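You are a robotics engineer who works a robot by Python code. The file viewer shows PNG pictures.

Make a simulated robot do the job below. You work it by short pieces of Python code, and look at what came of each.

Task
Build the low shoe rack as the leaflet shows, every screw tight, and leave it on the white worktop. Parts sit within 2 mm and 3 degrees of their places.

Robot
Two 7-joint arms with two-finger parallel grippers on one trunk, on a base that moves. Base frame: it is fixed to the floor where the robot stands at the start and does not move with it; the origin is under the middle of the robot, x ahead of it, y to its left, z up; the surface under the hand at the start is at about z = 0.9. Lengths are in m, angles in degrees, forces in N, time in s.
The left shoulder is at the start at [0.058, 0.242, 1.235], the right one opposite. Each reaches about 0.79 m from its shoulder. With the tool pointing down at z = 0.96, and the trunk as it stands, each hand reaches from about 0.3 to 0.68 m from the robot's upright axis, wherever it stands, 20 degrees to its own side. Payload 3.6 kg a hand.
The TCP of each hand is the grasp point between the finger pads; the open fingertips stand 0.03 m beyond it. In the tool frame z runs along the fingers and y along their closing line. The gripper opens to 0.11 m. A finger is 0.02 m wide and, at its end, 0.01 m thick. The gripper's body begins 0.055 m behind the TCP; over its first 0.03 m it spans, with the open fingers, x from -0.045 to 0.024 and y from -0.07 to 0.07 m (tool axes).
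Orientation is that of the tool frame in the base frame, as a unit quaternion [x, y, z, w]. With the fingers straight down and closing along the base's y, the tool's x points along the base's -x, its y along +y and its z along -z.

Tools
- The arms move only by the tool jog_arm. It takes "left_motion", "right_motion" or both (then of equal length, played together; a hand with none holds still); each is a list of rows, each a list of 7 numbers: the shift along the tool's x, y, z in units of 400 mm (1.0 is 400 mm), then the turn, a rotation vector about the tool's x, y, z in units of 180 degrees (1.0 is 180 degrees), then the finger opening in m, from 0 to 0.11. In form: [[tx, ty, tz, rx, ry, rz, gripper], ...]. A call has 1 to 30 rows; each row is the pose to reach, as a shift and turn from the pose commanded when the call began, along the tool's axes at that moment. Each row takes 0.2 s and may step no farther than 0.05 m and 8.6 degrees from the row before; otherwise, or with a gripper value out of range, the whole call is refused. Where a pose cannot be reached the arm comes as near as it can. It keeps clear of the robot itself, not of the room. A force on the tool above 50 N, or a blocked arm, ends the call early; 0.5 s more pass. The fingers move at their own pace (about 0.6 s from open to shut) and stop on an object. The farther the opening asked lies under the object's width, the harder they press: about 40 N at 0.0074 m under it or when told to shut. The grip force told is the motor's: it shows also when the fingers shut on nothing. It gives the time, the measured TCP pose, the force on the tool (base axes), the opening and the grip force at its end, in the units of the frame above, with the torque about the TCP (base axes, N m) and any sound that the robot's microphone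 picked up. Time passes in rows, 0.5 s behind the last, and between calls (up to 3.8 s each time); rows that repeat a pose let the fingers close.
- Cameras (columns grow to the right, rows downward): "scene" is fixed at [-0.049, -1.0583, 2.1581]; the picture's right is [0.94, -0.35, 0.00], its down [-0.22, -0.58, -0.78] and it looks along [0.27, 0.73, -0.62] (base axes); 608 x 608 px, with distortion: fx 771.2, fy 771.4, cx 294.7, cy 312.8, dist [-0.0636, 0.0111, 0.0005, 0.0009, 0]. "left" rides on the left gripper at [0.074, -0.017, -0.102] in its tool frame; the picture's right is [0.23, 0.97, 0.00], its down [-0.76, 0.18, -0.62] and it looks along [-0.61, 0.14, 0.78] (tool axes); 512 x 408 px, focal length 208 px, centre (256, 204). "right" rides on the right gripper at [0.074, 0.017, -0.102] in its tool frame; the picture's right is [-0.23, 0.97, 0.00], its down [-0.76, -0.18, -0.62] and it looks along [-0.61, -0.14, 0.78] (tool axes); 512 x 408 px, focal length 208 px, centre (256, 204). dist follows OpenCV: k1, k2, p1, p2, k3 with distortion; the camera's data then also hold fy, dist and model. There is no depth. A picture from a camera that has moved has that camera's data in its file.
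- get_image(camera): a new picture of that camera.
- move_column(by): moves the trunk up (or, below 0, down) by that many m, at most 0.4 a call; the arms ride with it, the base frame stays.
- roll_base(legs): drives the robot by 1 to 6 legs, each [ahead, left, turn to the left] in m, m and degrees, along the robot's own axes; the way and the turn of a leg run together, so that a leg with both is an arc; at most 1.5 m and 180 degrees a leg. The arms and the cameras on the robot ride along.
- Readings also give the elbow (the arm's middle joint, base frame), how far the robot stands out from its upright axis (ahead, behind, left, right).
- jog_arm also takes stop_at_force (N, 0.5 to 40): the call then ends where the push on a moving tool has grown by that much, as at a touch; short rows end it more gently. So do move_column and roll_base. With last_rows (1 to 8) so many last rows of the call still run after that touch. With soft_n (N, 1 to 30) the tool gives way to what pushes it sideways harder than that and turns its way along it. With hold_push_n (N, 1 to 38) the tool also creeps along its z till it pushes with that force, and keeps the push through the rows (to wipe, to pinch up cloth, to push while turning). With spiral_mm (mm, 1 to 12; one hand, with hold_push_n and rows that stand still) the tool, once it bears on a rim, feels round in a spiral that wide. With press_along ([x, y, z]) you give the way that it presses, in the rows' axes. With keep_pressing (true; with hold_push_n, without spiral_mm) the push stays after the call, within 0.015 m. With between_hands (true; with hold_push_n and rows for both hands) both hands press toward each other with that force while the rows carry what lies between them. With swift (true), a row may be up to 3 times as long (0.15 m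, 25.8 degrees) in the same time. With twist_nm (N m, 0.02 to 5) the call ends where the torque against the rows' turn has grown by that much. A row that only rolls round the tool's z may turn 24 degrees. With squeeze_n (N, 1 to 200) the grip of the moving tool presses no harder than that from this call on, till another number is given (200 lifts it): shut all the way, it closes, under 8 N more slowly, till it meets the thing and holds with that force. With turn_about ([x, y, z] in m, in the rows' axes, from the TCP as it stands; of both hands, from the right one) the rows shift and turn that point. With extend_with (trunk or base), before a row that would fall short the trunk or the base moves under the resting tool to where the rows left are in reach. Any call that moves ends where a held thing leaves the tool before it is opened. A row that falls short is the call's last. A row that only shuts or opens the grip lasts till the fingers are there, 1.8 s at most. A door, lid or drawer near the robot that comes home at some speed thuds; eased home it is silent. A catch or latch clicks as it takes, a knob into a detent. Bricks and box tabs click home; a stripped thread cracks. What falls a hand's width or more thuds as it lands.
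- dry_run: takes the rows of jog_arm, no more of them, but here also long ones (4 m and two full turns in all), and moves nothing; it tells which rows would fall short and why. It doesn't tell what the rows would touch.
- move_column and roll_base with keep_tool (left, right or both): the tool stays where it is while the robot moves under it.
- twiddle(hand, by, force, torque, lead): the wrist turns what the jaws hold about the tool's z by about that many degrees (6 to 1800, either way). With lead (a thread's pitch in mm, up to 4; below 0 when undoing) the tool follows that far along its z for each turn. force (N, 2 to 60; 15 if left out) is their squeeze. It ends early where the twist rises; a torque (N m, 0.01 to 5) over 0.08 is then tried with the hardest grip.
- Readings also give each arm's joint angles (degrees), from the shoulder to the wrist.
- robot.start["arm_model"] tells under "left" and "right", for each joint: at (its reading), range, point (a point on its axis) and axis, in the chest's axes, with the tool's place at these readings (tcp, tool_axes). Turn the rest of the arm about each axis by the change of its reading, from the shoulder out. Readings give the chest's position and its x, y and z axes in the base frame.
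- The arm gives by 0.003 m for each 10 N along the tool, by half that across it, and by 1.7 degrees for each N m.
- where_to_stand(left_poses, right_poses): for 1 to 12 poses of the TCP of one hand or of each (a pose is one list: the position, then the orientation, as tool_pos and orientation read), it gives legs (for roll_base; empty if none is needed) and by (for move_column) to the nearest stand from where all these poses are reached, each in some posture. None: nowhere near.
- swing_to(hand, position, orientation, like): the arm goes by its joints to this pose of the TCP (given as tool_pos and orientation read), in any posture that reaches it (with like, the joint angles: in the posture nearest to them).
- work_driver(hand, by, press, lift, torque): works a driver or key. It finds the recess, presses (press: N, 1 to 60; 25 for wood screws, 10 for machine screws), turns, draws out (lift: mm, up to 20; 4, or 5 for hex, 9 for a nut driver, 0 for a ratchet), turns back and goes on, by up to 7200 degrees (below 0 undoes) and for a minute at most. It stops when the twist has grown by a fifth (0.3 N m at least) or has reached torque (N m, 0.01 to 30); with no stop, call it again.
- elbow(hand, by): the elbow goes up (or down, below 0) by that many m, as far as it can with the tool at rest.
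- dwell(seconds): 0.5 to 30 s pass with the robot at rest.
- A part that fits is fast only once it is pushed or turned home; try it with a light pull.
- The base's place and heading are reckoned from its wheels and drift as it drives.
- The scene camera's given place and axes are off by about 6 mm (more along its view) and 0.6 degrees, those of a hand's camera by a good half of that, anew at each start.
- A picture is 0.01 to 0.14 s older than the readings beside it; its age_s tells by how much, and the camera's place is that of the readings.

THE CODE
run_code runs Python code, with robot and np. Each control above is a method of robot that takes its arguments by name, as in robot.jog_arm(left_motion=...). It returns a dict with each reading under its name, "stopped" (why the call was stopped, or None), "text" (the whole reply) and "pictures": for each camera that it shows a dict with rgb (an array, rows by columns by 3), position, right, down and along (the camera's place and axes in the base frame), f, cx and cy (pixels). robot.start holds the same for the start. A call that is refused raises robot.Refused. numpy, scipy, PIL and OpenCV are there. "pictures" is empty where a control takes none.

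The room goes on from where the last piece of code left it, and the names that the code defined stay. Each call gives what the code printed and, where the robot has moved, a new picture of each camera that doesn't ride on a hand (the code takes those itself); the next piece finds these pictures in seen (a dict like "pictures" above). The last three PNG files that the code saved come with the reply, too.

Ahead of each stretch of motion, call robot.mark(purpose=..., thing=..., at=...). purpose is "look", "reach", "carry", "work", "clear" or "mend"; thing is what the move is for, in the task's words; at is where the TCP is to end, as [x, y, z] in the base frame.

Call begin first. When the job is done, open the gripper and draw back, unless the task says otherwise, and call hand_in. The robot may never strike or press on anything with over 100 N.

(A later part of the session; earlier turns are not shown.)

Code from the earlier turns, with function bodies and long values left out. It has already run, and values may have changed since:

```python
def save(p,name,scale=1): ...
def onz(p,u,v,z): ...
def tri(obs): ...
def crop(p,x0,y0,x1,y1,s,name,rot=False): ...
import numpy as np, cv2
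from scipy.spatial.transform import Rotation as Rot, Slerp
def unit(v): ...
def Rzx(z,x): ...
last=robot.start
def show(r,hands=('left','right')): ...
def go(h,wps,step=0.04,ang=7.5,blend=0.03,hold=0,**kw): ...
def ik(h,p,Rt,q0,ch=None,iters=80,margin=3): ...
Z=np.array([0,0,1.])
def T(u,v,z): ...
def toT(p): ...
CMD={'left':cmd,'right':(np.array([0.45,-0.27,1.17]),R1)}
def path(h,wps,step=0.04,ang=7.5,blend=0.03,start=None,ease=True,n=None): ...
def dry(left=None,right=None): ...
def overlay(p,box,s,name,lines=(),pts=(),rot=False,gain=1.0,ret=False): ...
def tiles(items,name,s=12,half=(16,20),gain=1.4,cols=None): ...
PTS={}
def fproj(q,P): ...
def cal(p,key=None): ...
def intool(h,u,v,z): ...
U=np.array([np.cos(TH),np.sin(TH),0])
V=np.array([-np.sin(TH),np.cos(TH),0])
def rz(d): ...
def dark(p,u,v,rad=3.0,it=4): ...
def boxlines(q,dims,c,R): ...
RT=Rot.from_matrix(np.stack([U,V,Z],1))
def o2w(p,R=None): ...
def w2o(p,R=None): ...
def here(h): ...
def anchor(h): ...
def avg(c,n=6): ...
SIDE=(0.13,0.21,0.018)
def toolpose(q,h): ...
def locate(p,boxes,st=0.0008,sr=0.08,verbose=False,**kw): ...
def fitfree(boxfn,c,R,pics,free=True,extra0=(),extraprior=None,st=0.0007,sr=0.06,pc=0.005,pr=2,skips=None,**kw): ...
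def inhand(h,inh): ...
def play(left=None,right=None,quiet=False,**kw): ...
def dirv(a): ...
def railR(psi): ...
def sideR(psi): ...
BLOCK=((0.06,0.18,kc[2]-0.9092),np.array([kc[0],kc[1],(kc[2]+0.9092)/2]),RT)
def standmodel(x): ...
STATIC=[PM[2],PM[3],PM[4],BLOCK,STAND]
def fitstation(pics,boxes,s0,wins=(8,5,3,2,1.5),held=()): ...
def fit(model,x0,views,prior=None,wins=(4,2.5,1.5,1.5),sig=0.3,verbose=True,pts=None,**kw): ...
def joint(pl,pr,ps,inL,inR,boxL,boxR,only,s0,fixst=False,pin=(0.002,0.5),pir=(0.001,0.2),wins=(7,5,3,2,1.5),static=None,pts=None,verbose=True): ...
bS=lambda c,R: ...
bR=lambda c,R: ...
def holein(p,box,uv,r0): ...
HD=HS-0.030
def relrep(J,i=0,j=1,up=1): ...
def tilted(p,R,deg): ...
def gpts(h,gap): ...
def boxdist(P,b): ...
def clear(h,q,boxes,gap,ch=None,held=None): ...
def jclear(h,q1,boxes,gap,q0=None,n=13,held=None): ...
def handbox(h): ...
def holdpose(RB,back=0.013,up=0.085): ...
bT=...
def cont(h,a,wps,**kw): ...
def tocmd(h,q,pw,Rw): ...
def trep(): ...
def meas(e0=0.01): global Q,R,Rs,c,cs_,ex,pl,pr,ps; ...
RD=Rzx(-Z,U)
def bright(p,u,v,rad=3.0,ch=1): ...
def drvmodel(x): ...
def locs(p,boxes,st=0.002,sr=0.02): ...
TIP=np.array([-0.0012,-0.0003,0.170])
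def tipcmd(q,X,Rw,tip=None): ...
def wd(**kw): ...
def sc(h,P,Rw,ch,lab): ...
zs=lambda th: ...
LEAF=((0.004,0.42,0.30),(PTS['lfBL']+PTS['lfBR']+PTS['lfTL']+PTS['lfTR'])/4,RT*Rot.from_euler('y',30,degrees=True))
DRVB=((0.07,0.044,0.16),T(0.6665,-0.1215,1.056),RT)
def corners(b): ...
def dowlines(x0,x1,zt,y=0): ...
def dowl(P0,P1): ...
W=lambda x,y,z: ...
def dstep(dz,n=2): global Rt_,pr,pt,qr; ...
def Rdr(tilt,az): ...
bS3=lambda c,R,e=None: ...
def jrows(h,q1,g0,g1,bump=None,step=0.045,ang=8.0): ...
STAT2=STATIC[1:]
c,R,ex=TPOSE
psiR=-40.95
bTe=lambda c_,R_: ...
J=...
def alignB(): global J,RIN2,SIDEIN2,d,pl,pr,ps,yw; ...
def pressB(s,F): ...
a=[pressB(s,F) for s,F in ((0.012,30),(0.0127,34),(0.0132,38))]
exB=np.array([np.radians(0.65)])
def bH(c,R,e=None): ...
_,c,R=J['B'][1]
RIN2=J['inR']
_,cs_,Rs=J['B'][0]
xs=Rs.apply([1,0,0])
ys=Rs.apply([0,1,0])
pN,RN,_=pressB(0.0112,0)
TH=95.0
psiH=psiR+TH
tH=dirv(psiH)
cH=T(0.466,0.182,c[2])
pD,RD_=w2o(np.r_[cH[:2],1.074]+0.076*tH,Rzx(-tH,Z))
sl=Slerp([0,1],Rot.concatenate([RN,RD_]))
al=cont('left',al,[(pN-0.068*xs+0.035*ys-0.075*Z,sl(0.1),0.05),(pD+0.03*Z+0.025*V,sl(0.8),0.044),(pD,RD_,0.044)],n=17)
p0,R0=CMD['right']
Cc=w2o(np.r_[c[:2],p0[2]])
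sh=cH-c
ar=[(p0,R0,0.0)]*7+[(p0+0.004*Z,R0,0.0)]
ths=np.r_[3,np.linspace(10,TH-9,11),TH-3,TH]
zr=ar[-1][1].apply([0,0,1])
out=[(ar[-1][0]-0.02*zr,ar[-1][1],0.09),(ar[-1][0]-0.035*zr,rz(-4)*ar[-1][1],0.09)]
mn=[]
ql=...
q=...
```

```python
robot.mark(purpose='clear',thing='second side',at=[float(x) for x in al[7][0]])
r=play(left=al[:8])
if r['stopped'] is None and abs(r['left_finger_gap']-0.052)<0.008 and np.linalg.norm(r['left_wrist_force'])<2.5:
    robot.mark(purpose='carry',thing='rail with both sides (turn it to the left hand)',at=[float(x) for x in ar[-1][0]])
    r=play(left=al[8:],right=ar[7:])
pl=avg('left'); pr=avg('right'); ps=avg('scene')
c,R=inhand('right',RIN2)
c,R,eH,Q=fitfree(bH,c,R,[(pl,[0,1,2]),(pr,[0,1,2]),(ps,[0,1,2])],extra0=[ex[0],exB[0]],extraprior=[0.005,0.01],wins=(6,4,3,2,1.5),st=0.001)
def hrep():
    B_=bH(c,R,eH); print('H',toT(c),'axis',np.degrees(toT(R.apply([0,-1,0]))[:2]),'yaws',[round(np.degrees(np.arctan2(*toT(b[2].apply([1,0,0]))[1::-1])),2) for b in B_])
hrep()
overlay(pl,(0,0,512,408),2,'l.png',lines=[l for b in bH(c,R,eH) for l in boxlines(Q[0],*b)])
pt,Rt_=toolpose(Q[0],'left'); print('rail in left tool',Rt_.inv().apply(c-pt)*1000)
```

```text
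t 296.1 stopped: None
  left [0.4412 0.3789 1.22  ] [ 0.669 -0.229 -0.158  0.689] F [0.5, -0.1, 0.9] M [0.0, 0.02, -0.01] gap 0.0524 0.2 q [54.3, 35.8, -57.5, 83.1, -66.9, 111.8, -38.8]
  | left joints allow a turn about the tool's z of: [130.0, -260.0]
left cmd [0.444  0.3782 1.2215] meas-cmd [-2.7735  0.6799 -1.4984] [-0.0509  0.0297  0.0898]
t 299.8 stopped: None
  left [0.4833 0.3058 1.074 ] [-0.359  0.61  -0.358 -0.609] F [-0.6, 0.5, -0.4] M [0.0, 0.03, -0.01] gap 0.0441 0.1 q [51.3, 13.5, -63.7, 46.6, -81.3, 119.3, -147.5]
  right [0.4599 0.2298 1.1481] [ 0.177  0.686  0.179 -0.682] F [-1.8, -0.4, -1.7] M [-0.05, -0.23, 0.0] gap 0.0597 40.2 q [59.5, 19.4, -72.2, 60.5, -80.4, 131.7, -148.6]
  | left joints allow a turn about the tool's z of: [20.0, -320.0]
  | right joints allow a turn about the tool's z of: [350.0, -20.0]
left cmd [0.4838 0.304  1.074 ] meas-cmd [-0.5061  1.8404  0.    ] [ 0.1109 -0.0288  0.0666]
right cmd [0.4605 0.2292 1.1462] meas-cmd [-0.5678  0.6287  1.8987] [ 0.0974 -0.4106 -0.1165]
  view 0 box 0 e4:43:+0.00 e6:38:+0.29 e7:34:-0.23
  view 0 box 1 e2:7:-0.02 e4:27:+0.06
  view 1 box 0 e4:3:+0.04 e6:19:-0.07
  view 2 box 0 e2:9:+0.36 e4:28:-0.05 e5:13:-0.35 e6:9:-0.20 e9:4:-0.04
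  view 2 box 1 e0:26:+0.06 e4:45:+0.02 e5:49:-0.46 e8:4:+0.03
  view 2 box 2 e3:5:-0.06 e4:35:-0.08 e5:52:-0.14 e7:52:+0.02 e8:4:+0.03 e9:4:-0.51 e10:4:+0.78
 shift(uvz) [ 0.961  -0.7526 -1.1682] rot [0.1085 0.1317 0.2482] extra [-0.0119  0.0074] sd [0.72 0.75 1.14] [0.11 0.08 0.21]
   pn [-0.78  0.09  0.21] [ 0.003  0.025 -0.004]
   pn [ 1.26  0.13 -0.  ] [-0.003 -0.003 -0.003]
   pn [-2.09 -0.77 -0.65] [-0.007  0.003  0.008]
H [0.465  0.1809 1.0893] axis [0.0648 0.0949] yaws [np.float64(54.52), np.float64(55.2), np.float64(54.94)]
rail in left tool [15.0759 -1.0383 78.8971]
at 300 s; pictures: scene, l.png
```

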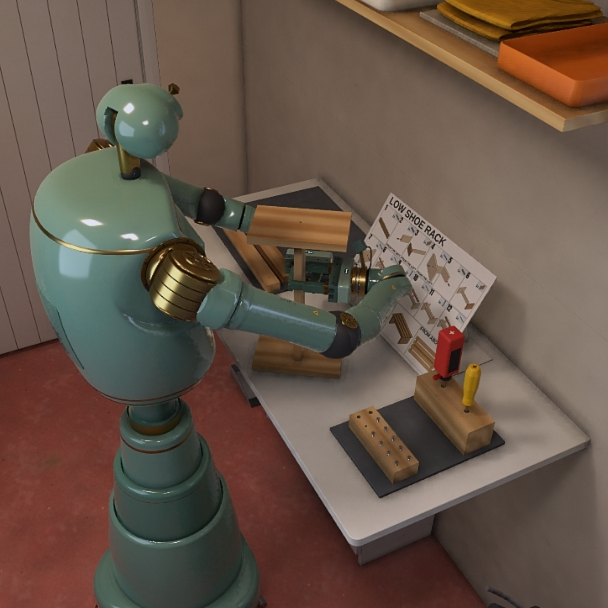

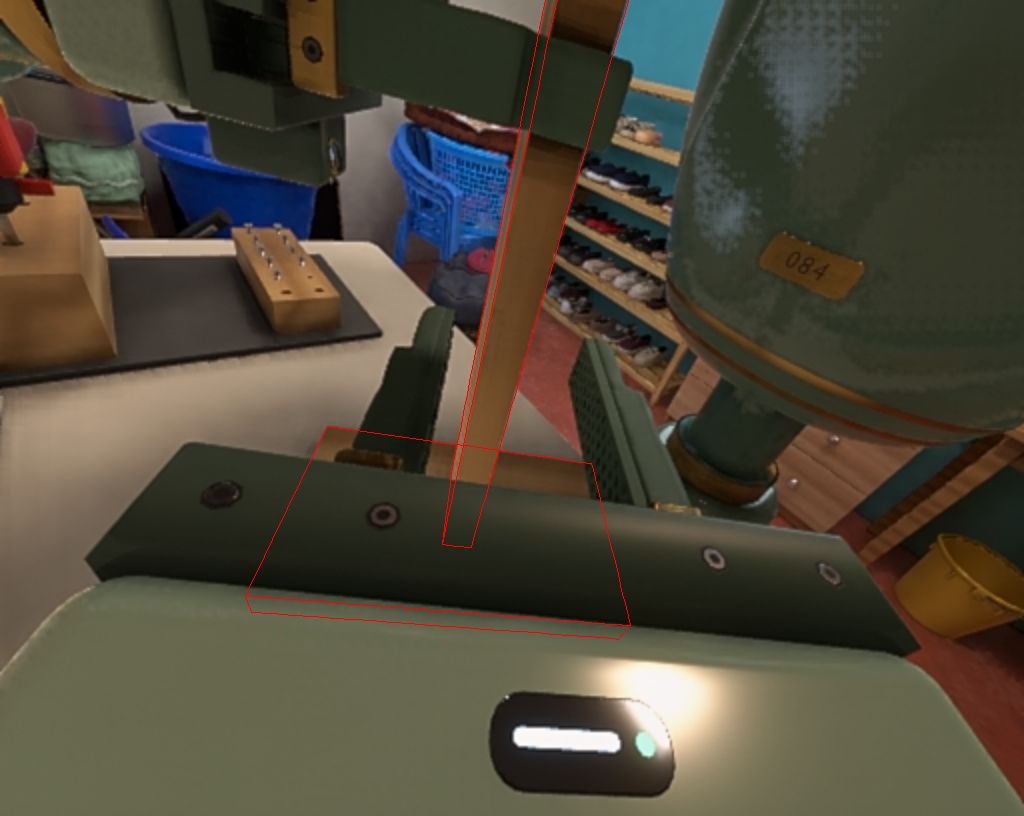

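```python
tH=R.apply([1,0,0]); tH=unit(tH*[1,1,0])
pg,Rg=tocmd('left',Q[0],np.r_[c[:2],1.074]+0.016*tH,Rzx(-tH,Z))
robot.mark(purpose='reach',thing='rail (hold it for the second screw)',at=[float(x) for x in pg])
a=path('left',[(pg,Rg,0.036)],step=0.025)+[(pg,Rg,0.0)]*2
r=play(left=a); show(last,['right'])
p0,R0=CMD['right']; zr=R0.apply([0,0,1])
pa,Ra=w2o(T(0.6675,-0.1205,1.180),RD); sl=Slerp([0,1],Rot.concatenate([R0,Ra]))
ar=[(p0,R0,0.09)]*2
ar=cont('right',ar,[(p0-0.032*zr,None,0.09),(p0-0.085*zr-0.04*V+0.02*Z,rz(-12)*sl(0.08),0.08),(w2o(T(0.60,-0.02,1.21)),sl(0.5),0.07),(pa+0.035*Z-0.015*U+0.02*V,sl(0.9),0.066),(pa,Ra,0.066)],step=0.04,ang=8,blend=0.01)
print(len(ar)); d=dry(right=ar); q=last['right_joint angles']
for p_,R_,g in ar:
    q,e=ik('right',p_,R_,q); print(np.round(toT(o2w(p_)),3),np.round(q),round(e,4),np.round(clear('right',q,bH(c,R,eH)+handbox('left')[:2]+[LEAF,DRVB],g),3))
```

```text
t 301.7 stopped: None
  left [0.4536 0.2507 1.0719] [-0.362  0.608 -0.361 -0.608] F [2.6, -3.1, 0.2] M [-0.05, -0.04, -0.05] gap 0.0177 39.9 q [44.7, 12.6, -60.2, 59.3, -79.7, 105.3, -134.5]
  | left joints allow a turn about the tool's z of: [30.0, -340.0]
left cmd [0.4539 0.2486 1.0738] meas-cmd [-0.3276  2.1348 -1.8723] [ 0.164  -0.0559  0.0673]
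t 301.7 stopped: None
  right [0.4597 0.2299 1.148 ] [ 0.176  0.687  0.178 -0.682] F [-2.0, 1.6, 0.2] M [-0.07, -0.23, 0.05] gap 0.0597 40.0 q [59.5, 19.4, -72.2, 60.7, -80.3, 131.6, -148.5]
  | left joints allow a turn about the tool's z of: [30.0, -340.0]
24
every row is in reach
[0.479 0.172 1.146] [  60.   19.  -72.   60.  -80.  132. -149.] 0.0001 [0.015 0.174 0.024 0.004 0.044 0.106 0.076]
[0.479 0.172 1.146] [  60.   19.  -72.   60.  -80.  132. -149.] 0.0001 [0.015 0.174 0.024 0.004 0.044 0.106 0.076]
[0.496 0.159 1.146] [  63.   18.  -76.   53.  -83.  139. -157.] 0.0 [0.014 0.18  0.035 0.024 0.045 0.09  0.064]
[0.515 0.135 1.151] [  63.   21.  -74.   52.  -82.  138. -154.] 0.0 [0.03  0.188 0.058 0.045 0.06  0.086 0.037]
[0.53  0.111 1.158] [  62.   26.  -69.   55.  -78.  132. -144.] 0.0001 [0.052 0.2   0.08  0.057 0.08  0.093 0.006]
[0.545 0.086 1.165] [  60.   31.  -65.   58.  -75.  125. -135.] 0.0001 [ 0.074  0.216  0.081  0.078  0.108  0.104 -0.011]
[0.554 0.07  1.171] [  60.   35.  -63.   61.  -74.  120. -125.] 0.0 [ 0.088  0.229  0.073  0.097  0.129  0.122 -0.003]
[0.561 0.057 1.177] [  60.   38.  -62.   65.  -74.  115. -115.] 0.0 [0.099 0.234 0.066 0.115 0.148 0.134 0.014]
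[0.568 0.043 1.183] [  61.   41.  -61.   68.  -74.  111. -105.] 0.0 [0.11  0.239 0.06  0.134 0.168 0.142 0.024]
[0.575 0.029 1.189] [ 63.  44. -61.  70. -75. 108. -96.] 0.0 [0.122 0.246 0.057 0.155 0.187 0.153 0.03 ]
[0.582 0.015 1.195] [ 65.  46. -61.  72. -77. 105. -88.] 0.0 [0.135 0.254 0.059 0.175 0.207 0.161 0.032]
[0.589 0.001 1.201] [ 67.  48. -62.  73. -80. 104. -80.] 0.0 [0.149 0.263 0.065 0.194 0.218 0.162 0.034]
[ 0.596 -0.013  1.207] [ 70.  50. -63.  73. -83. 104. -73.] 0.0 [0.163 0.274 0.074 0.211 0.229 0.163 0.035]
[ 0.603 -0.025  1.21 ] [ 72.  51. -64.  74. -86. 103. -65.] 0.0 [0.177 0.283 0.086 0.219 0.237 0.165 0.045]
[ 0.61  -0.035  1.211] [ 74.  52. -66.  75. -90. 101. -58.] 0.0 [0.189 0.291 0.099 0.224 0.243 0.166 0.053]
[ 0.616 -0.045  1.212] [ 76.  52. -67.  76. -94. 101. -50.] 0.0 [0.2   0.3   0.112 0.23  0.251 0.161 0.049]
[ 0.623 -0.055  1.212] [ 79.  52. -69.  77. -99. 101. -43.] 0.0 [0.213 0.307 0.122 0.237 0.26  0.158 0.039]
[ 0.63  -0.065  1.213] [  82.   52.  -71.   77. -103.  102.  -37.] 0.0 [0.225 0.311 0.132 0.245 0.271 0.158 0.032]
[ 0.636 -0.076  1.213] [  84.   51.  -74.   76. -108.  104.  -32.] 0.0 [0.236 0.314 0.137 0.254 0.282 0.16  0.032]
[ 0.643 -0.086  1.214] [  87.   50.  -77.   75. -113.  106.  -27.] 0.0 [0.239 0.318 0.139 0.265 0.295 0.165 0.035]
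[ 0.649 -0.096  1.215] [  90.   48.  -80.   73. -118.  109.  -23.] 0.0 [0.243 0.323 0.143 0.275 0.308 0.169 0.039]
[ 0.657 -0.106  1.206] [  91.   46.  -83.   70. -122.  110.  -19.] 0.0 [0.249 0.32  0.149 0.283 0.318 0.159 0.034]
[ 0.664 -0.116  1.188] [  91.   43.  -86.   66. -126.  111.  -15.] 0.0 [0.258 0.312 0.158 0.292 0.314 0.141 0.021]
[ 0.668 -0.12   1.18 ] [  91.   42.  -87.   64. -128.  112.  -13.] 0.0 [0.262 0.31  0.162 0.291 0.313 0.133 0.017]
at 302 s; pictures: scene
```

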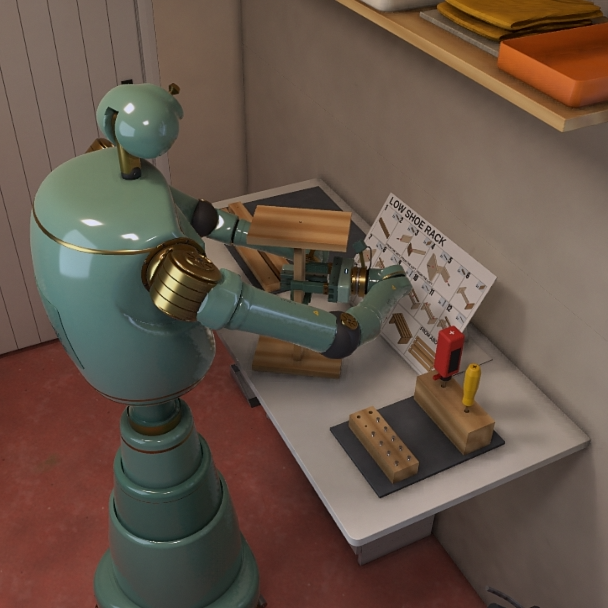

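```python
yr=R0.apply([0,1,0])
def pitch(R_,deg): return R_*Rot.from_euler('y',-deg,degrees=True)
print(toT(pitch(R0,20).apply([0,0,1])))
ar=[(p0,R0,0.09)]*2
ar=cont('right',ar,[(p0-0.034*zr+0.008*Z,None,0.09),(p0-0.068*zr+0.05*Z,rz(-8)*pitch(R0,6),0.085),(p0-0.115*zr-0.02*V+0.085*Z,rz(-22)*pitch(R0,24),0.08),(w2o(T(0.615,-0.02,1.24)),sl(0.55),0.07),(pa+0.04*Z-0.012*U+0.015*V,sl(0.92),0.066),(pa,Ra,0.066)],step=0.04,ang=8,blend=0.01)
print(len(ar)); d=dry(right=ar); q=last['right_joint angles']
for p_,R_,g in ar:
    q,e=ik('right',p_,R_,q); print(np.round(toT(o2w(p_)),3),np.round(q),round(e,4),np.round(clear('right',q,bH(c,R,eH)+handbox('left')[:2]+[LEAF,DRVB],g),3))
```

```text
[-0.762   0.5503 -0.3414]
25
every row is in reach
[0.479 0.172 1.146] [  60.   19.  -72.   60.  -80.  132. -149.] 0.0001 [0.015 0.174 0.024 0.004 0.044 0.106 0.076]
[0.479 0.172 1.146] [  60.   19.  -72.   60.  -80.  132. -149.] 0.0001 [0.015 0.174 0.024 0.004 0.044 0.106 0.076]
[0.496 0.16  1.151] [  63.   18.  -75.   54.  -82.  139. -156.] 0.0 [0.014 0.184 0.032 0.025 0.045 0.093 0.064]
[0.52  0.142 1.175] [  66.   21.  -73.   54.  -82.  137. -152.] 0.0001 [0.027 0.216 0.051 0.068 0.052 0.096 0.053]
[0.538 0.127 1.2  ] [  67.   25.  -69.   59.  -80.  130. -142.] 0.0 [0.045 0.248 0.042 0.09  0.067 0.113 0.059]
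[0.551 0.11  1.212] [  69.   29.  -66.   62.  -81.  125. -135.] 0.0 [0.062 0.271 0.038 0.104 0.09  0.13  0.074]
[0.565 0.094 1.225] [  71.   33.  -65.   66.  -83.  120. -128.] 0.0 [0.079 0.287 0.028 0.124 0.117 0.15  0.097]
[0.574 0.079 1.232] [  72.   36.  -64.   68.  -84.  117. -121.] 0.0 [0.092 0.293 0.026 0.14  0.139 0.156 0.108]
[0.579 0.066 1.233] [  71.   38.  -63.   69.  -84.  114. -113.] 0.0 [0.101 0.293 0.026 0.15  0.155 0.157 0.106]
[0.585 0.053 1.234] [  71.   40.  -62.   71.  -84.  112. -104.] 0.0 [0.111 0.293 0.025 0.162 0.172 0.16  0.106]
[0.59  0.04  1.235] [ 71.  42. -61.  72. -84. 110. -96.] 0.0 [0.122 0.294 0.029 0.176 0.188 0.165 0.101]
[0.595 0.027 1.236] [ 72.  44. -61.  73. -85. 108. -88.] 0.0 [0.133 0.297 0.037 0.19  0.206 0.169 0.091]
[0.601 0.015 1.237] [ 72.  45. -61.  73. -86. 107. -80.] 0.0 [0.145 0.3   0.048 0.205 0.215 0.174 0.079]
[0.606 0.002 1.238] [ 73.  47. -61.  73. -88. 106. -72.] 0.0 [0.158 0.304 0.06  0.218 0.224 0.172 0.074]
[ 0.611 -0.011  1.239] [ 75.  48. -62.  74. -90. 106. -65.] 0.0 [0.171 0.309 0.074 0.226 0.233 0.171 0.075]
[ 0.617 -0.024  1.239] [ 76.  49. -63.  74. -92. 105. -58.] 0.0 [0.184 0.314 0.087 0.233 0.242 0.173 0.08 ]
[ 0.622 -0.035  1.236] [ 78.  50. -65.  75. -96. 105. -51.] 0.0 [0.196 0.319 0.1   0.237 0.249 0.168 0.075]
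[ 0.628 -0.047  1.234] [  80.   50.  -67.   75. -101.  105.  -44.] 0.0 [0.209 0.325 0.114 0.242 0.259 0.163 0.061]
[ 0.634 -0.059  1.231] [  82.   50.  -69.   75. -105.  105.  -38.] 0.0 [0.223 0.327 0.127 0.249 0.269 0.161 0.051]
[ 0.639 -0.071  1.228] [  85.   50.  -71.   75. -110.  107.  -33.] 0.0 [0.236 0.327 0.136 0.258 0.281 0.163 0.047]
[ 0.645 -0.083  1.225] [  87.   49.  -74.   74. -115.  109.  -28.] 0.0 [0.239 0.328 0.139 0.267 0.295 0.167 0.046]
[ 0.65  -0.095  1.222] [  89.   48.  -78.   72. -120.  111.  -24.] 0.0 [0.244 0.329 0.143 0.277 0.308 0.171 0.047]
[ 0.656 -0.106  1.217] [  91.   46.  -81.   70. -124.  113.  -20.] 0.0 [0.25  0.329 0.149 0.287 0.321 0.165 0.045]
[ 0.664 -0.116  1.192] [  90.   43.  -84.   66. -128.  113.  -16.] 0.0001 [0.258 0.315 0.158 0.293 0.315 0.143 0.024]
[ 0.668 -0.12   1.18 ] [  90.   42.  -85.   64. -130.  113.  -14.] 0.0 [0.262 0.31  0.162 0.291 0.313 0.133 0.017]
at 302 s; pictures: scene
```

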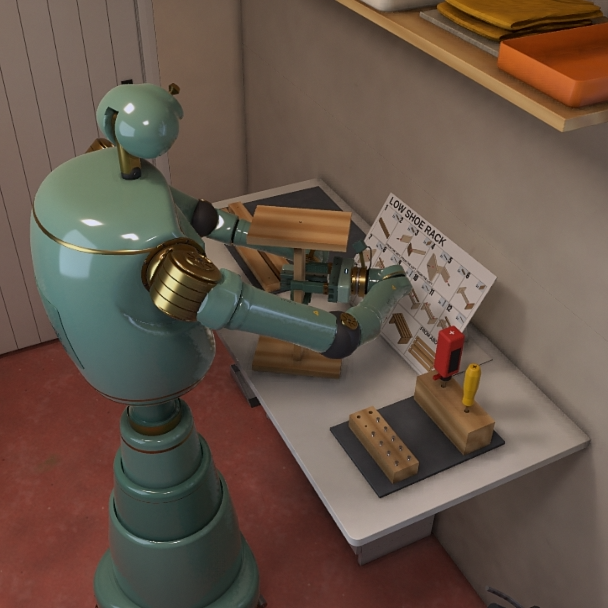

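```python
robot.mark(purpose='reach',thing='electric driver',at=[float(x) for x in w2o(T(0.6675,-0.1205,1.083))])
r=play(right=ar); show(last,['left'])
pl=avg('left'); pr=avg('right',8); ps=avg('scene',8)
qr=locate(pr,[BLOCK,STATIC[4]],st=0.0015); qs=locs(ps,[BLOCK,STATIC[4]])
P_=T(0.6675,-0.1205,1.136); g1=fproj(qr,P_[None])[0]; g2=fproj(qs,P_[None])[0]
a1=bright(pr,*g1,10); a1=bright(pr,*a1,8); a2=bright(ps,*g2,3); X,res=tri([(qr,*a1),(qs,*a2)]); print(a1,a2,toT(X),res,toT(onz(qr,*a1,1.136)))
overlay(pr,(190,75,310,195),8,'r.png',lines=boxlines(qr,(0.039,0.039,0.10),X-0.05*Z,RT),pts=[a1])
```

```text
t 307.4 stopped: None
  right [ 0.6831 -0.0411  1.1817] [ 0.998  0.058 -0.001 -0.002] F [-0.2, -0.5, -0.2] M [-0.01, 0.0, -0.01] gap 0.0661 0.0 q [90.1, 41.9, -85.5, 64.1, -129.5, 112.8, -14.0]
  | right joints allow a turn about the tool's z of: [200.0, -160.0]
right cmd [ 0.6827 -0.0389  1.18  ] meas-cmd [ 0.3516 -2.2074  1.7   ] [ 0.222   0.128  -0.1582]
t 307.4 stopped: None
  left [0.4533 0.2504 1.0719] [-0.362  0.608 -0.361 -0.607] F [1.0, 0.1, 2.0] M [0.01, -0.04, 0.01] gap 0.0177 40.3 q [44.7, 12.7, -60.2, 59.4, -79.7, 105.3, -134.5]
  | right joints allow a turn about the tool's z of: [200.0, -160.0]
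  pose fix [0.0186 1.8638 1.2237] [0.0299 0.0171 0.0136]
  view 0 box 0 e0:12:+0.68 e1:15:+0.12 e3:15:-0.21 e4:44:-0.09 e5:44:+0.22 e7:45:+0.09 e8:9:-0.04 e9:9:-0.10 e10:9:+0.26
  view 0 box 1 e0:3:-0.24 e4:42:-0.22 e5:11:+1.19 e7:34:+0.55 e8:10:-0.08 e9:5:+0.51 e10:6:-0.22
  scene fix [-0.7423 -1.2625  0.8131]
(np.float64(253.4575149311608), np.float64(163.8725442359905)) (np.float64(451.79705796311686), np.float64(332.7125880451366)) [ 0.6636 -0.1221  1.1356] [array([-0.2,  0.3]), array([0.1, 0.1])] [ 0.664  -0.1224  1.136 ]
at 307 s; pictures: scene, r.png
```

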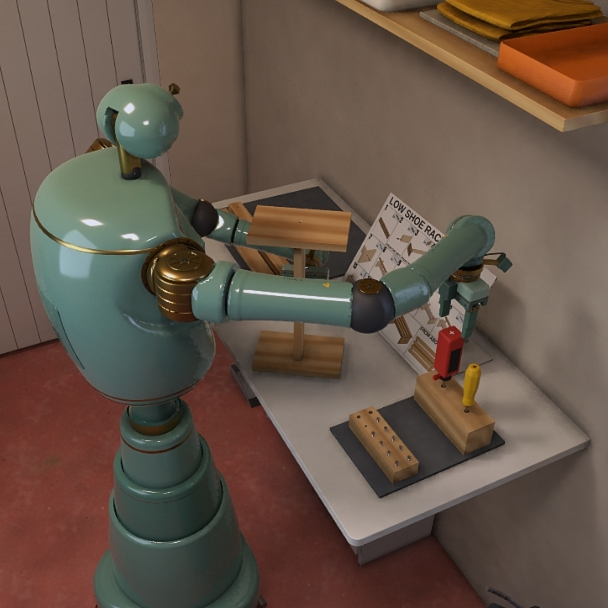

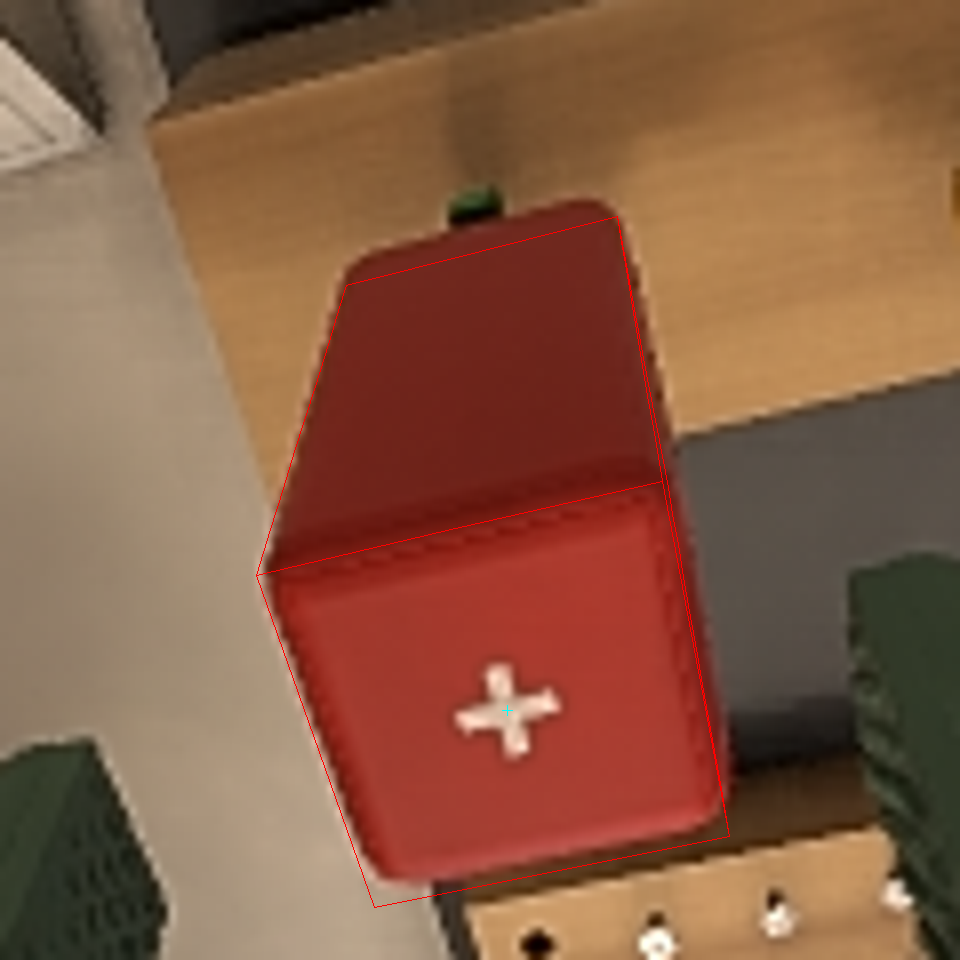

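```python
axd=unit(T(0.0175,0.003,-1.0)); Rw=Rzx(axd,dirv(0.3))
pg,Rg=tocmd('right',qr,X+0.053*axd+0.0004*U,Rw)
a=path('right',[(pg-0.06*axd,Rg,0.062),(pg,Rg,0.058)],step=0.035)+[(pg,Rg,0.0)]*2
r=play(right=a)
if abs(r['right_finger_gap']-0.042)<0.002:
    p0,R0=CMD['right']; RW=Rzx(-Z,dirv(20))
    pf,Rf=w2o(PTS['b1']+0.022*Z-RW.apply(TIP),RW)
    robot.mark(purpose='reach',thing='screw for the second side',at=[float(x) for x in pf-0.016*Z])
    a=path('right',[(p0-0.088*axd,None),(p0+0.095*Z-0.05*U,None),(pf+0.015*Z+0.02*U,Rf),(pf,Rf)],step=0.04,blend=0.012)
    r=play(right=a)
    pr=avg('right',12); ps=avg('scene',12)
    tiles([(pr,252,114)],'a.png',s=22,half=(20,22),gain=1.3)
    tiles([(ps,378,408)],'b.png',s=18,half=(22,28),gain=1.8)
```

```text
t 309.3 stopped: None
  right [ 0.6792 -0.0404  1.0816] [0.998 0.066 0.008 0.001] F [0.8, -0.9, 1.2] M [-0.01, -0.01, -0.01] gap 0.0417 39.6 q [78.0, 41.1, -83.1, 63.3, -129.2, 99.1, -8.4]
  | right joints allow a turn about the tool's z of: [190.0, -170.0]
right cmd [ 0.6798 -0.0403  1.0813] meas-cmd [-0.6411 -0.0837  0.2769] [-0.0586  0.0672  0.2608]
t 311.3 stopped: None
  right [ 0.5185 -0.0561  1.1479] [ 0.973  0.231  0.001 -0.001] F [0.0, -0.4, -3.2] M [0.01, -0.01, -0.01] gap 0.0417 40.5 q [81.4, 68.7, -82.7, 113.3, -129.1, 108.1, -9.4]
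  | right joints allow a turn about the tool's z of: [200.0, -170.0]
right cmd [ 0.5199 -0.0564  1.1464] meas-cmd [-1.3842  0.3306  1.4851] [ 0.138  -0.0849 -0.0997]
tile origin 232 92 scale 22
tile origin 356 380 scale 18
at 311 s; pictures: scene, a.png, b.png
```

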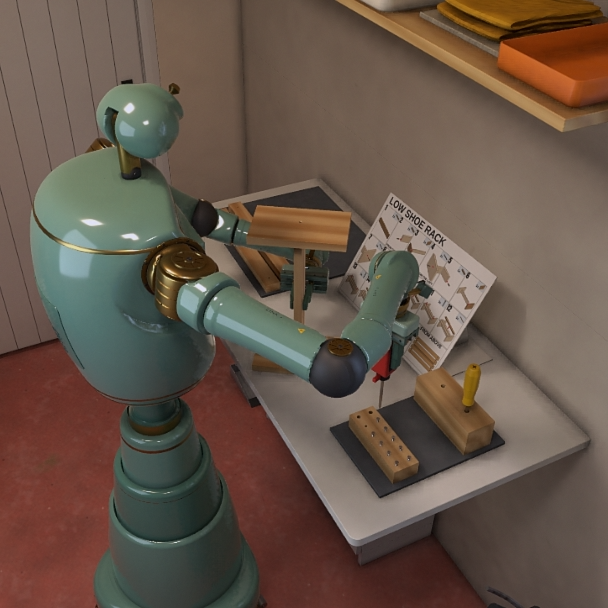

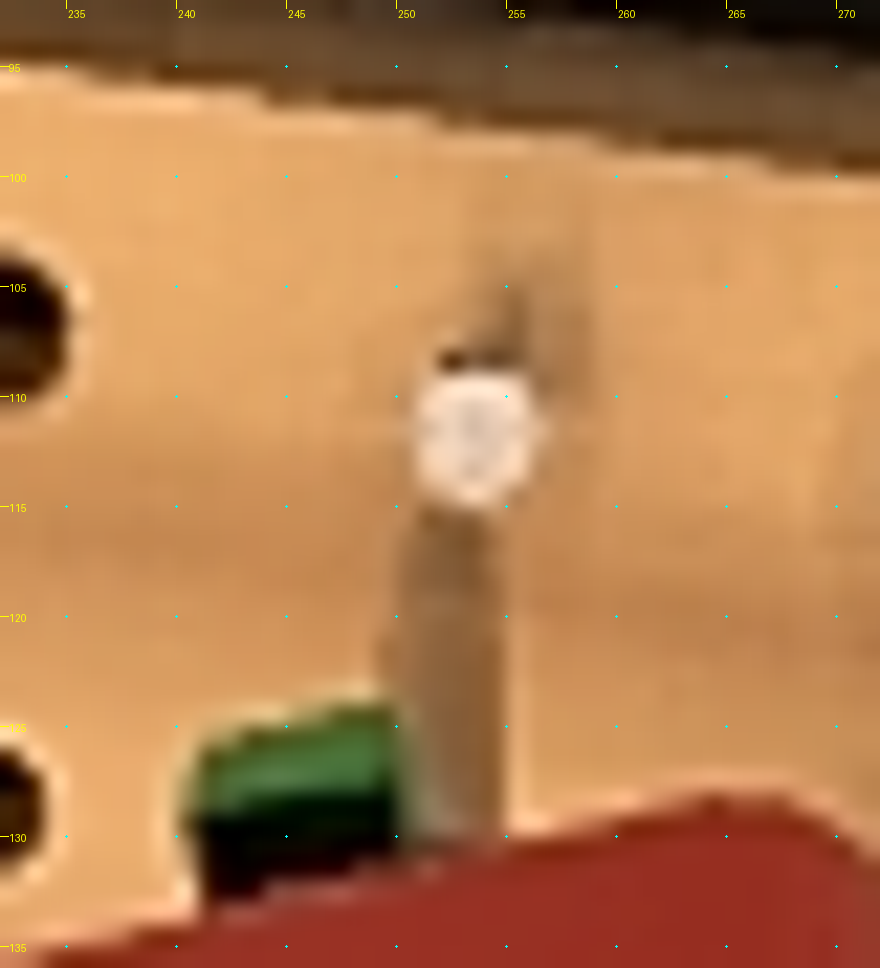

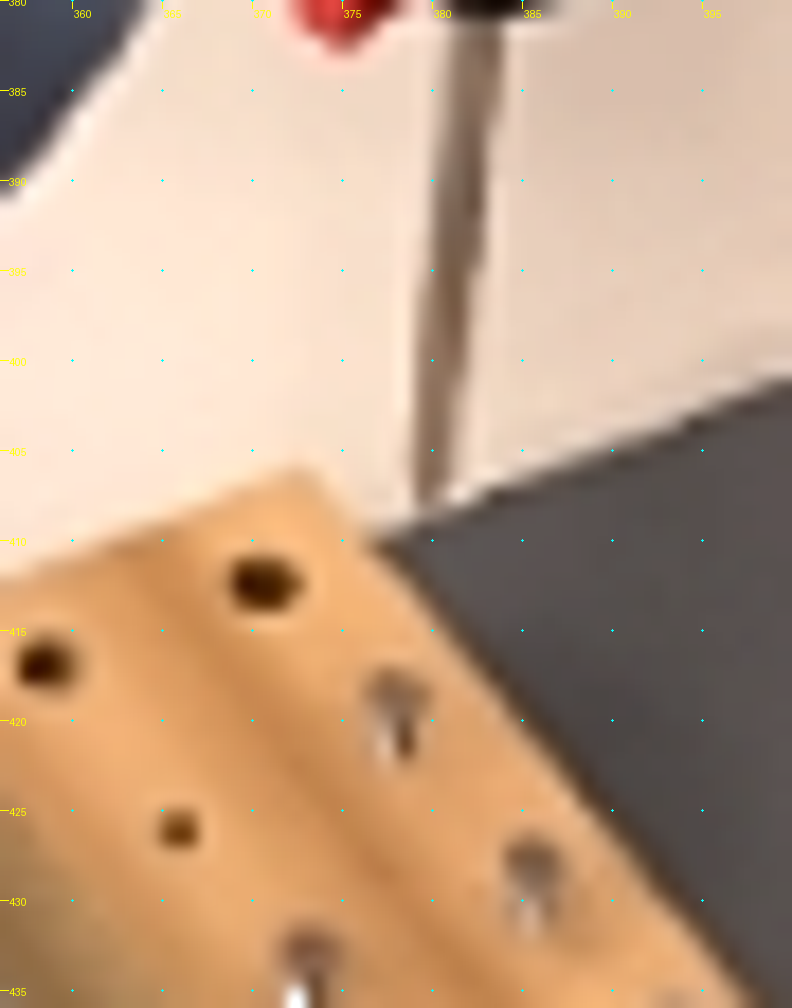

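```python
qr=locate(pr,[BLOCK],st=0.0015); qs=locs(ps,[BLOCK])
X,res=tri([(qr,252.3,115.0),(qs,379.6,409.8)]); pt,Rt_=toolpose(qr,'right'); print(toT(X),res,'tip in tool',Rt_.inv().apply(X-pt))
H,res=tri([(qr,253.6,111.8),(qs,378.0,418.5)]); print('b1',toT(H),res,toT(PTS['b1']),toT(onz(qr,253.6,111.8,0.954)))
print('tool',toT(pt),np.degrees((Rt_*RW.inv()).as_rotvec()))
for z in (0.166,0.168,0.17): print(intool('right',252.3,115.0,z)*1000)
```

```text
pose fix [1.2799 2.1082 0.976 ] [ 0.0282 -0.0191 -0.0077]
  view 0 box 0 e0:14:+0.72 e1:15:+0.15 e3:15:-0.14 e4:44:-0.11 e5:38:+0.26 e7:45:+0.04 e8:9:-0.05 e9:9:-0.13 e10:9:+0.25
  scene fix [-0.7968 -1.3291  1.0219]
[ 0.5045 -0.1171  0.9791] [array([ 0.1, -0.1]), array([-0., -0.])] tip in tool [-0.001  -0.0002  0.171 ]
b1 [ 0.502  -0.1185  0.9549] [array([-0.1,  0.1]), array([0.1, 0. ])] [ 0.5025 -0.1187  0.9544] [ 0.502  -0.1187  0.954 ]
tool [ 0.5051 -0.1175  1.1501] [ 0.2178 -0.1461 -0.1833]
[  0.2325   0.1309 166.    ]
[ -0.2988  -0.0195 168.    ]
[ -0.8301  -0.17   170.    ]
at 311 s; pictures: none, as the robot has not moved
```

```python
TIP=np.array([-0.0008,-0.0002,0.170])
def tiperr(X,tip=None,boxes=None):
    global pr,qr,pt,Rt_
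    pr=avg('right',6); qr=locate(pr,boxes or [BLOCK],st=0.002); pt,Rt_=toolpose(qr,'right'); e=pt+Rt_.apply(TIP if tip is None else tip)-X; print('tip - target',np.round(toT(e)*1000,2)); return e
def centre(X,h=0.005,tip=None,boxes=None,tol=0.0009,n=2,e=None,gain=0.85):
    for i in range(n):
        if e is None: e=tiperr(X,tip,boxes)
        if np.hypot(*e[:2])<tol and abs(e[2]-h)<0.003: return e
        p0,R0=CMD['right']; go('right',[(p0-np.r_[gain*e[:2],e[2]-h],None)],step=0.02,quiet=True); e=None
    return tiperr(X,tip,boxes)
Hs=np.r_[H[:2],0.9544]
e=centre(Hs)
if np.hypot(*e[:2])<1.6e-3:
    robot.mark(purpose='work',thing='screw for the second side (take it on the bit)',at=[float(x) for x in CMD['right'][0]+0.012*Z])
    t0=last['time']; r=wd(by=90,press=6,lift=20); print('took',last['time']-t0)
pr=avg('right',8); ps=avg('scene',8)
tiles([(pr,252,114)],'a.png',s=22,half=(20,22),gain=1.3)
tiles([(ps,378,412)],'b.png',s=18,half=(22,28),gain=1.8)
```

```text
pose fix [1.3419 2.2032 1.033 ] [ 0.0164 -0.0122 -0.0068]
tip - target [ 2.75  1.63 25.79]
  pose fix [2.1912 2.3059 1.1302] [ 0.0151 -0.0236 -0.0189]
tip - target [-0.25  0.65  2.96]
t 378.6 stopped: nothing hangs on the bit
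  left [0.4533 0.2504 1.0723] [ 0.362 -0.607  0.361  0.608] F [0.7, 0.6, 0.4] M [-0.02, -0.05, 0.02] gap 0.0177 40.2 q [44.7, 12.6, -60.2, 59.3, -79.7, 105.4, -134.6]
  right [ 0.5058 -0.0815  1.1486] [ 0.931 -0.358 -0.001 -0.074] F [-0.9, 0.6, -3.8] M [-0.02, 0.0, -0.01] gap 0.0417 40.1 q [65.0, 77.5, -65.4, 116.2, -123.2, 100.1, 56.0]
  | turned: 0.0
  | stopped: nothing hangs on the bit
took 66.40000000000003
tile origin 232 92 scale 22
tile origin 356 384 scale 18
at 379 s; pictures: scene, a.png, b.png
```

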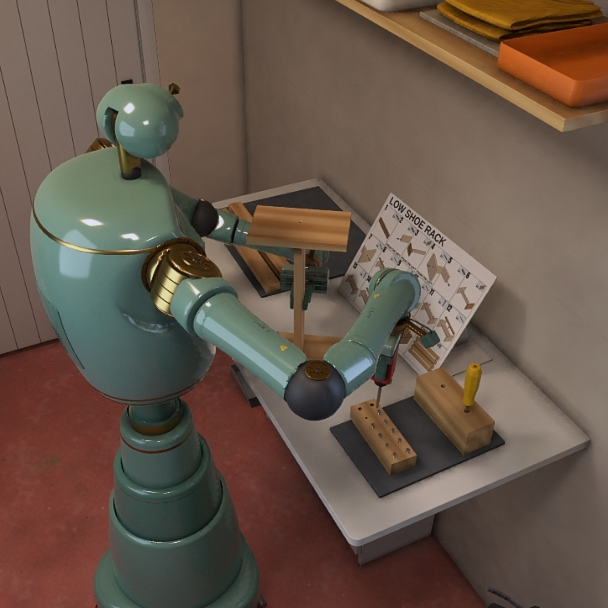

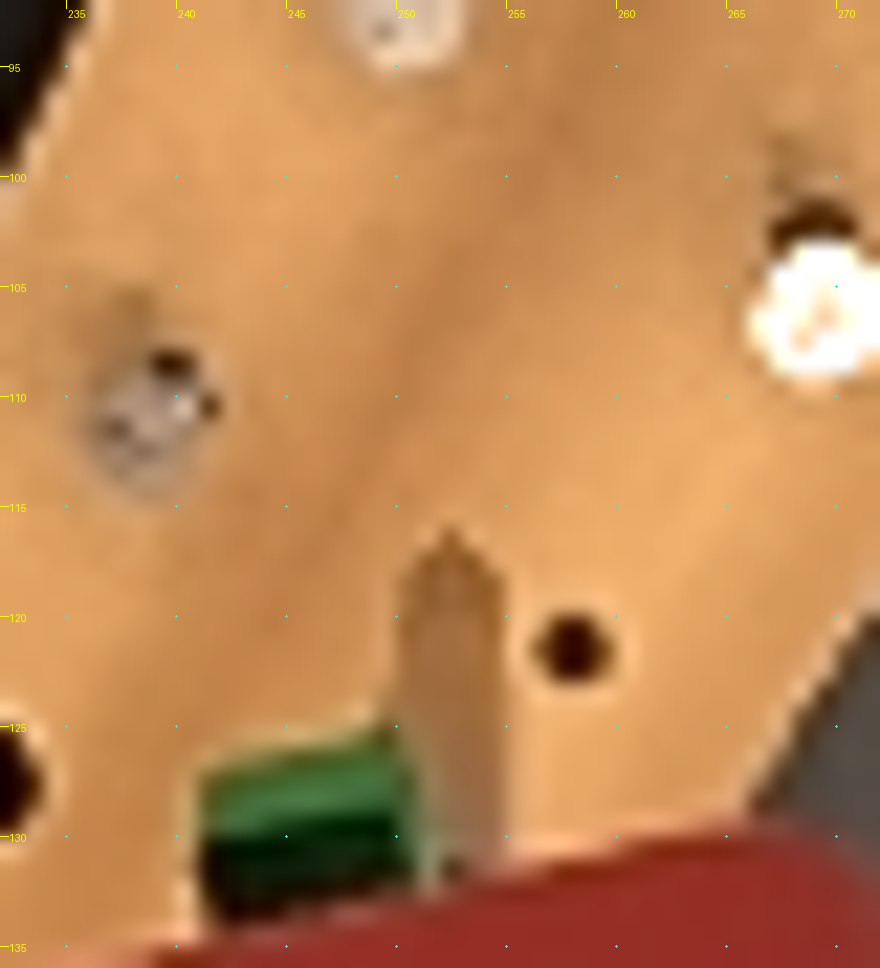

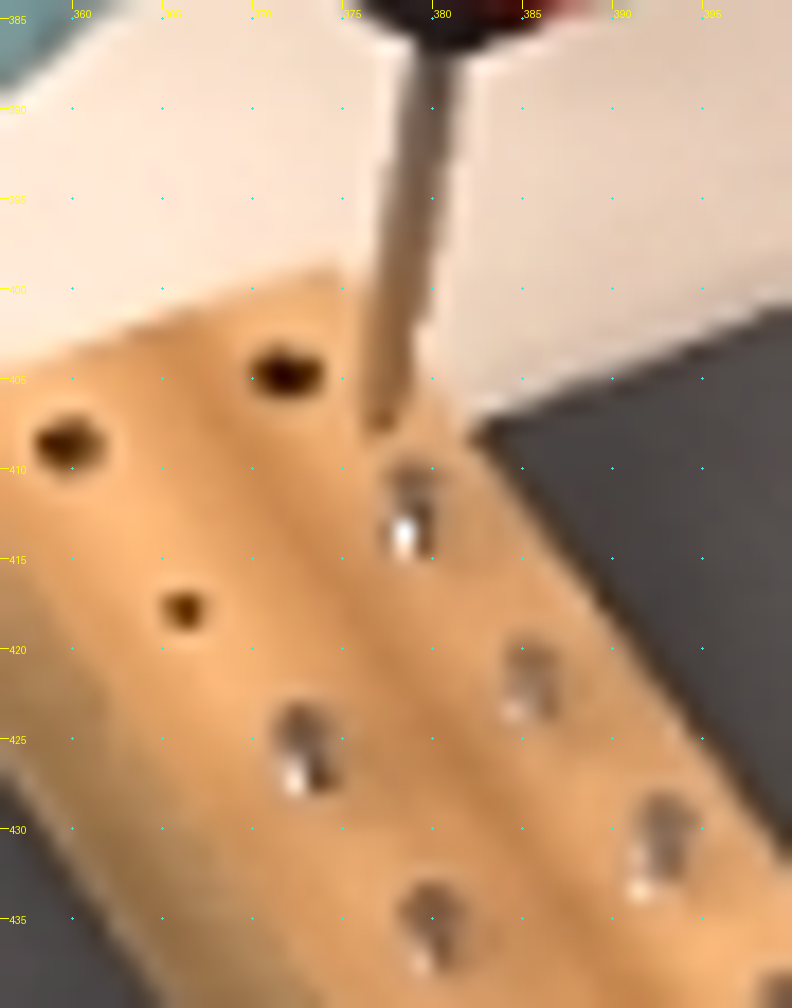

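```python
BLOCK0=BLOCK; PTS0=dict(PTS)
pr=avg('right',12); ps=avg('scene',12); pl=avg('left'); qr=cal(pr); qs=cal(ps)
save(pr,'r.png',2); crop(ps,320,370,460,510,7,'s.png')
zb=0.946
for nm,uv in (('dw1',(359.8,408.7)),('dw2',(372.0,404.7)),('f1',(366.2,417.8))):
    d=dark(ps,*uv,2.5); print(nm,toT(onz(qs,*d,zb)),toT(PTS0[nm]))
```

```text
dw1 [ 0.4872 -0.0683  0.946 ] [ 0.4729 -0.0889  0.9588]
dw2 [ 0.5172 -0.0702  0.946 ] [ 0.5029 -0.0886  0.9589]
f1 [ 0.4856 -0.0981  0.946 ] [ 0.4722 -0.1188  0.9539]
at 379 s; pictures: r.png, s.png
```

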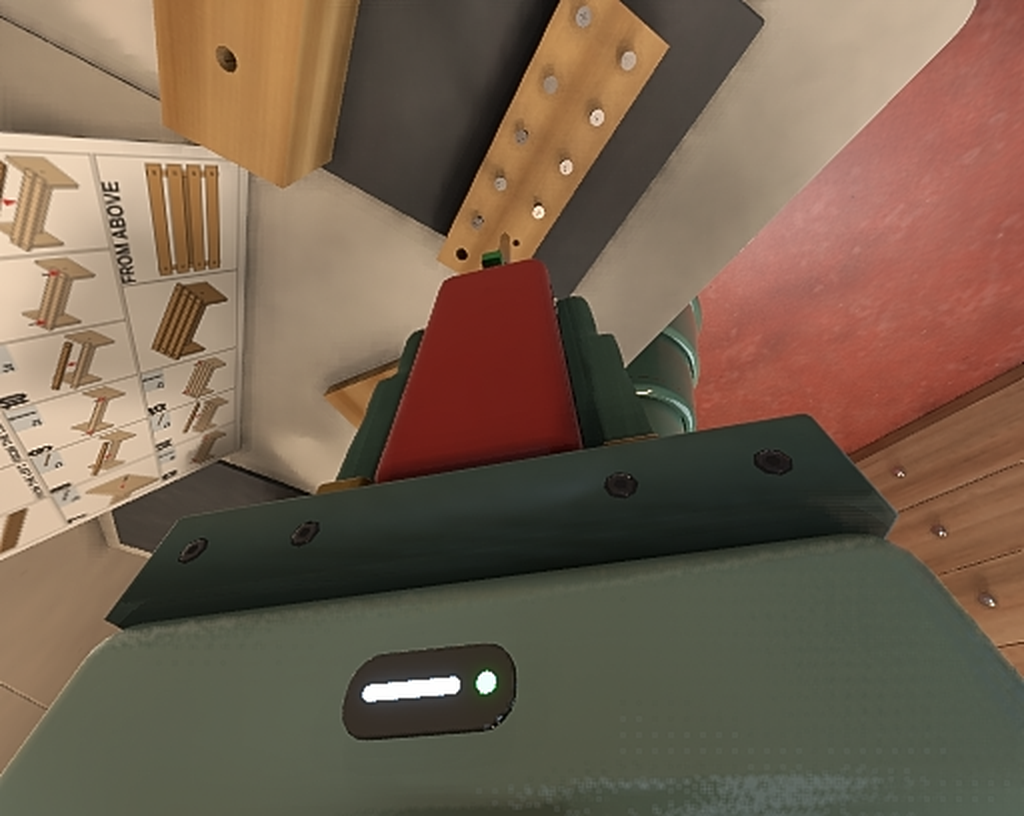

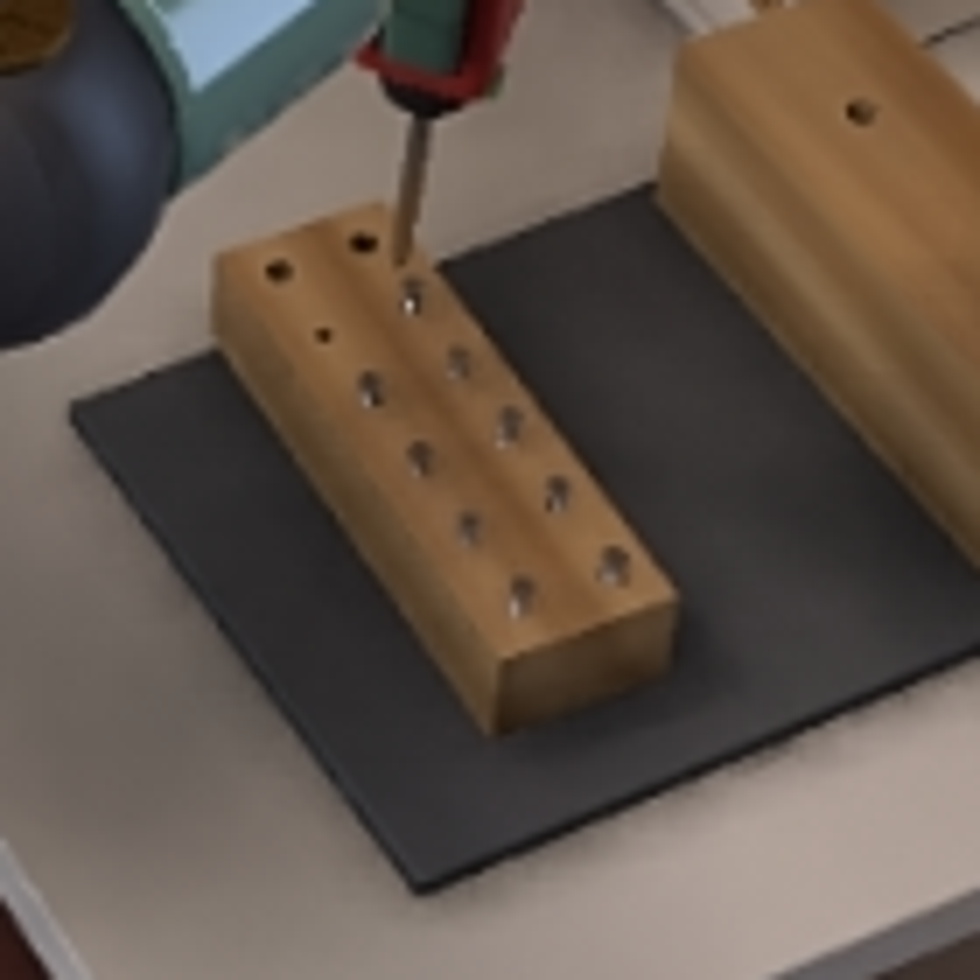

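```python
def fitblock(pics):
    global BLOCK,PTS
    bf=lambda c_,R_,e=None:[(BLOCK0[0],c_,R_)]
    return fitfree(bf,BLOCK[1],BLOCK[2],pics,wins=(5,3,2,1.5),st=0.0012,pc=0.004,pr=1)
def setblock(b):
    global BLOCK
    BLOCK=b
    for k in ['f%d'%i for i in range(1,6)]+['b%d'%i for i in range(1,6)]+['dw1','dw2']:
        PTS[k]=b[1]+(b[2]*BLOCK0[2].inv()).apply(PTS0[k]-BLOCK0[1])
    STAT2[2]=b
    print('block',toT(b[1]),'moved',toT(b[1]-BLOCK0[1])*1000,np.degrees((b[2]*BLOCK0[2].inv()).as_rotvec()))
qs=locs(ps,[STATIC[4]]); 
x,sd=fit(lambda x:[(BLOCK0[0],T(x[0],x[1],BLOCK0[1][2]),RT*Rot.from_rotvec([0,0,x[2]]))],[0.497,-0.144,np.radians(-3.5)],[(ps,qs)],wins=(4,3,2,1.5))
setblock((BLOCK0[0],T(x[0],x[1],BLOCK0[1][2]),RT*Rot.from_rotvec([0,0,x[2]])))
qr=locate(pr,[BLOCK,STATIC[4]],st=0.002,verbose=True); pt,Rt_=toolpose(qr,'right')
X,res=tri([(qr,252.4,116.0),(qs,377.2,408.3)]); print(toT(X),res,'tip in tool',Rt_.inv().apply(X-pt)*1000)
print('tool z',toT(Rt_.apply([0,0,1])),'x',toT(Rt_.apply([1,0,0])))
overlay(pr,(210,0,340,140),7,'r.png',lines=boxlines(qr,*BLOCK),pts=fproj(qr,np.array([PTS[k] for k in ('b1','b2','b3','b4','b5','f2','f3','f4','f5')])))
```

```text
view 0 box 0 e0:2:-0.12 e4:42:-0.12 e5:21:+1.06 e7:35:+0.62 e8:4:+0.12 e9:5:-0.19 e10:1:-0.92
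  scene fix [-0.6039  0.1221  0.1876]
  view 0 box 0 e0:12:+0.62 e1:15:+0.16 e3:15:-0.16 e4:44:-0.15 e5:40:+0.21 e7:43:+0.03 e8:9:-0.09 e9:9:+0.03 e10:9:+0.18
block [ 0.4984 -0.1435  0.9276] moved [10.8815 20.0781  0.    ] [ 0.      0.     -2.8471]
  view 0 box 0 e1:7:+0.01 e3:5:-0.40 e5:35:+0.06 e7:41:+0.06
  view 0 box 1 e3:1:+0.79 e4:20:-0.07 e5:7:-1.54 e7:1:-1.10 e9:7:+0.10
  pose fix [3.8478 4.1156 0.4291] [ 0.0421 -0.012   0.0191]
[ 0.4983 -0.1168  0.9864] [array([0. , 0.6]), array([0.3, 0.2])] tip in tool [ -1.2032  -0.0512 164.448 ]
tool z [ 0.0654  0.1329 -0.989 ] x [ 0.6586 -0.7503 -0.0572]
at 379 s; pictures: r.png
```

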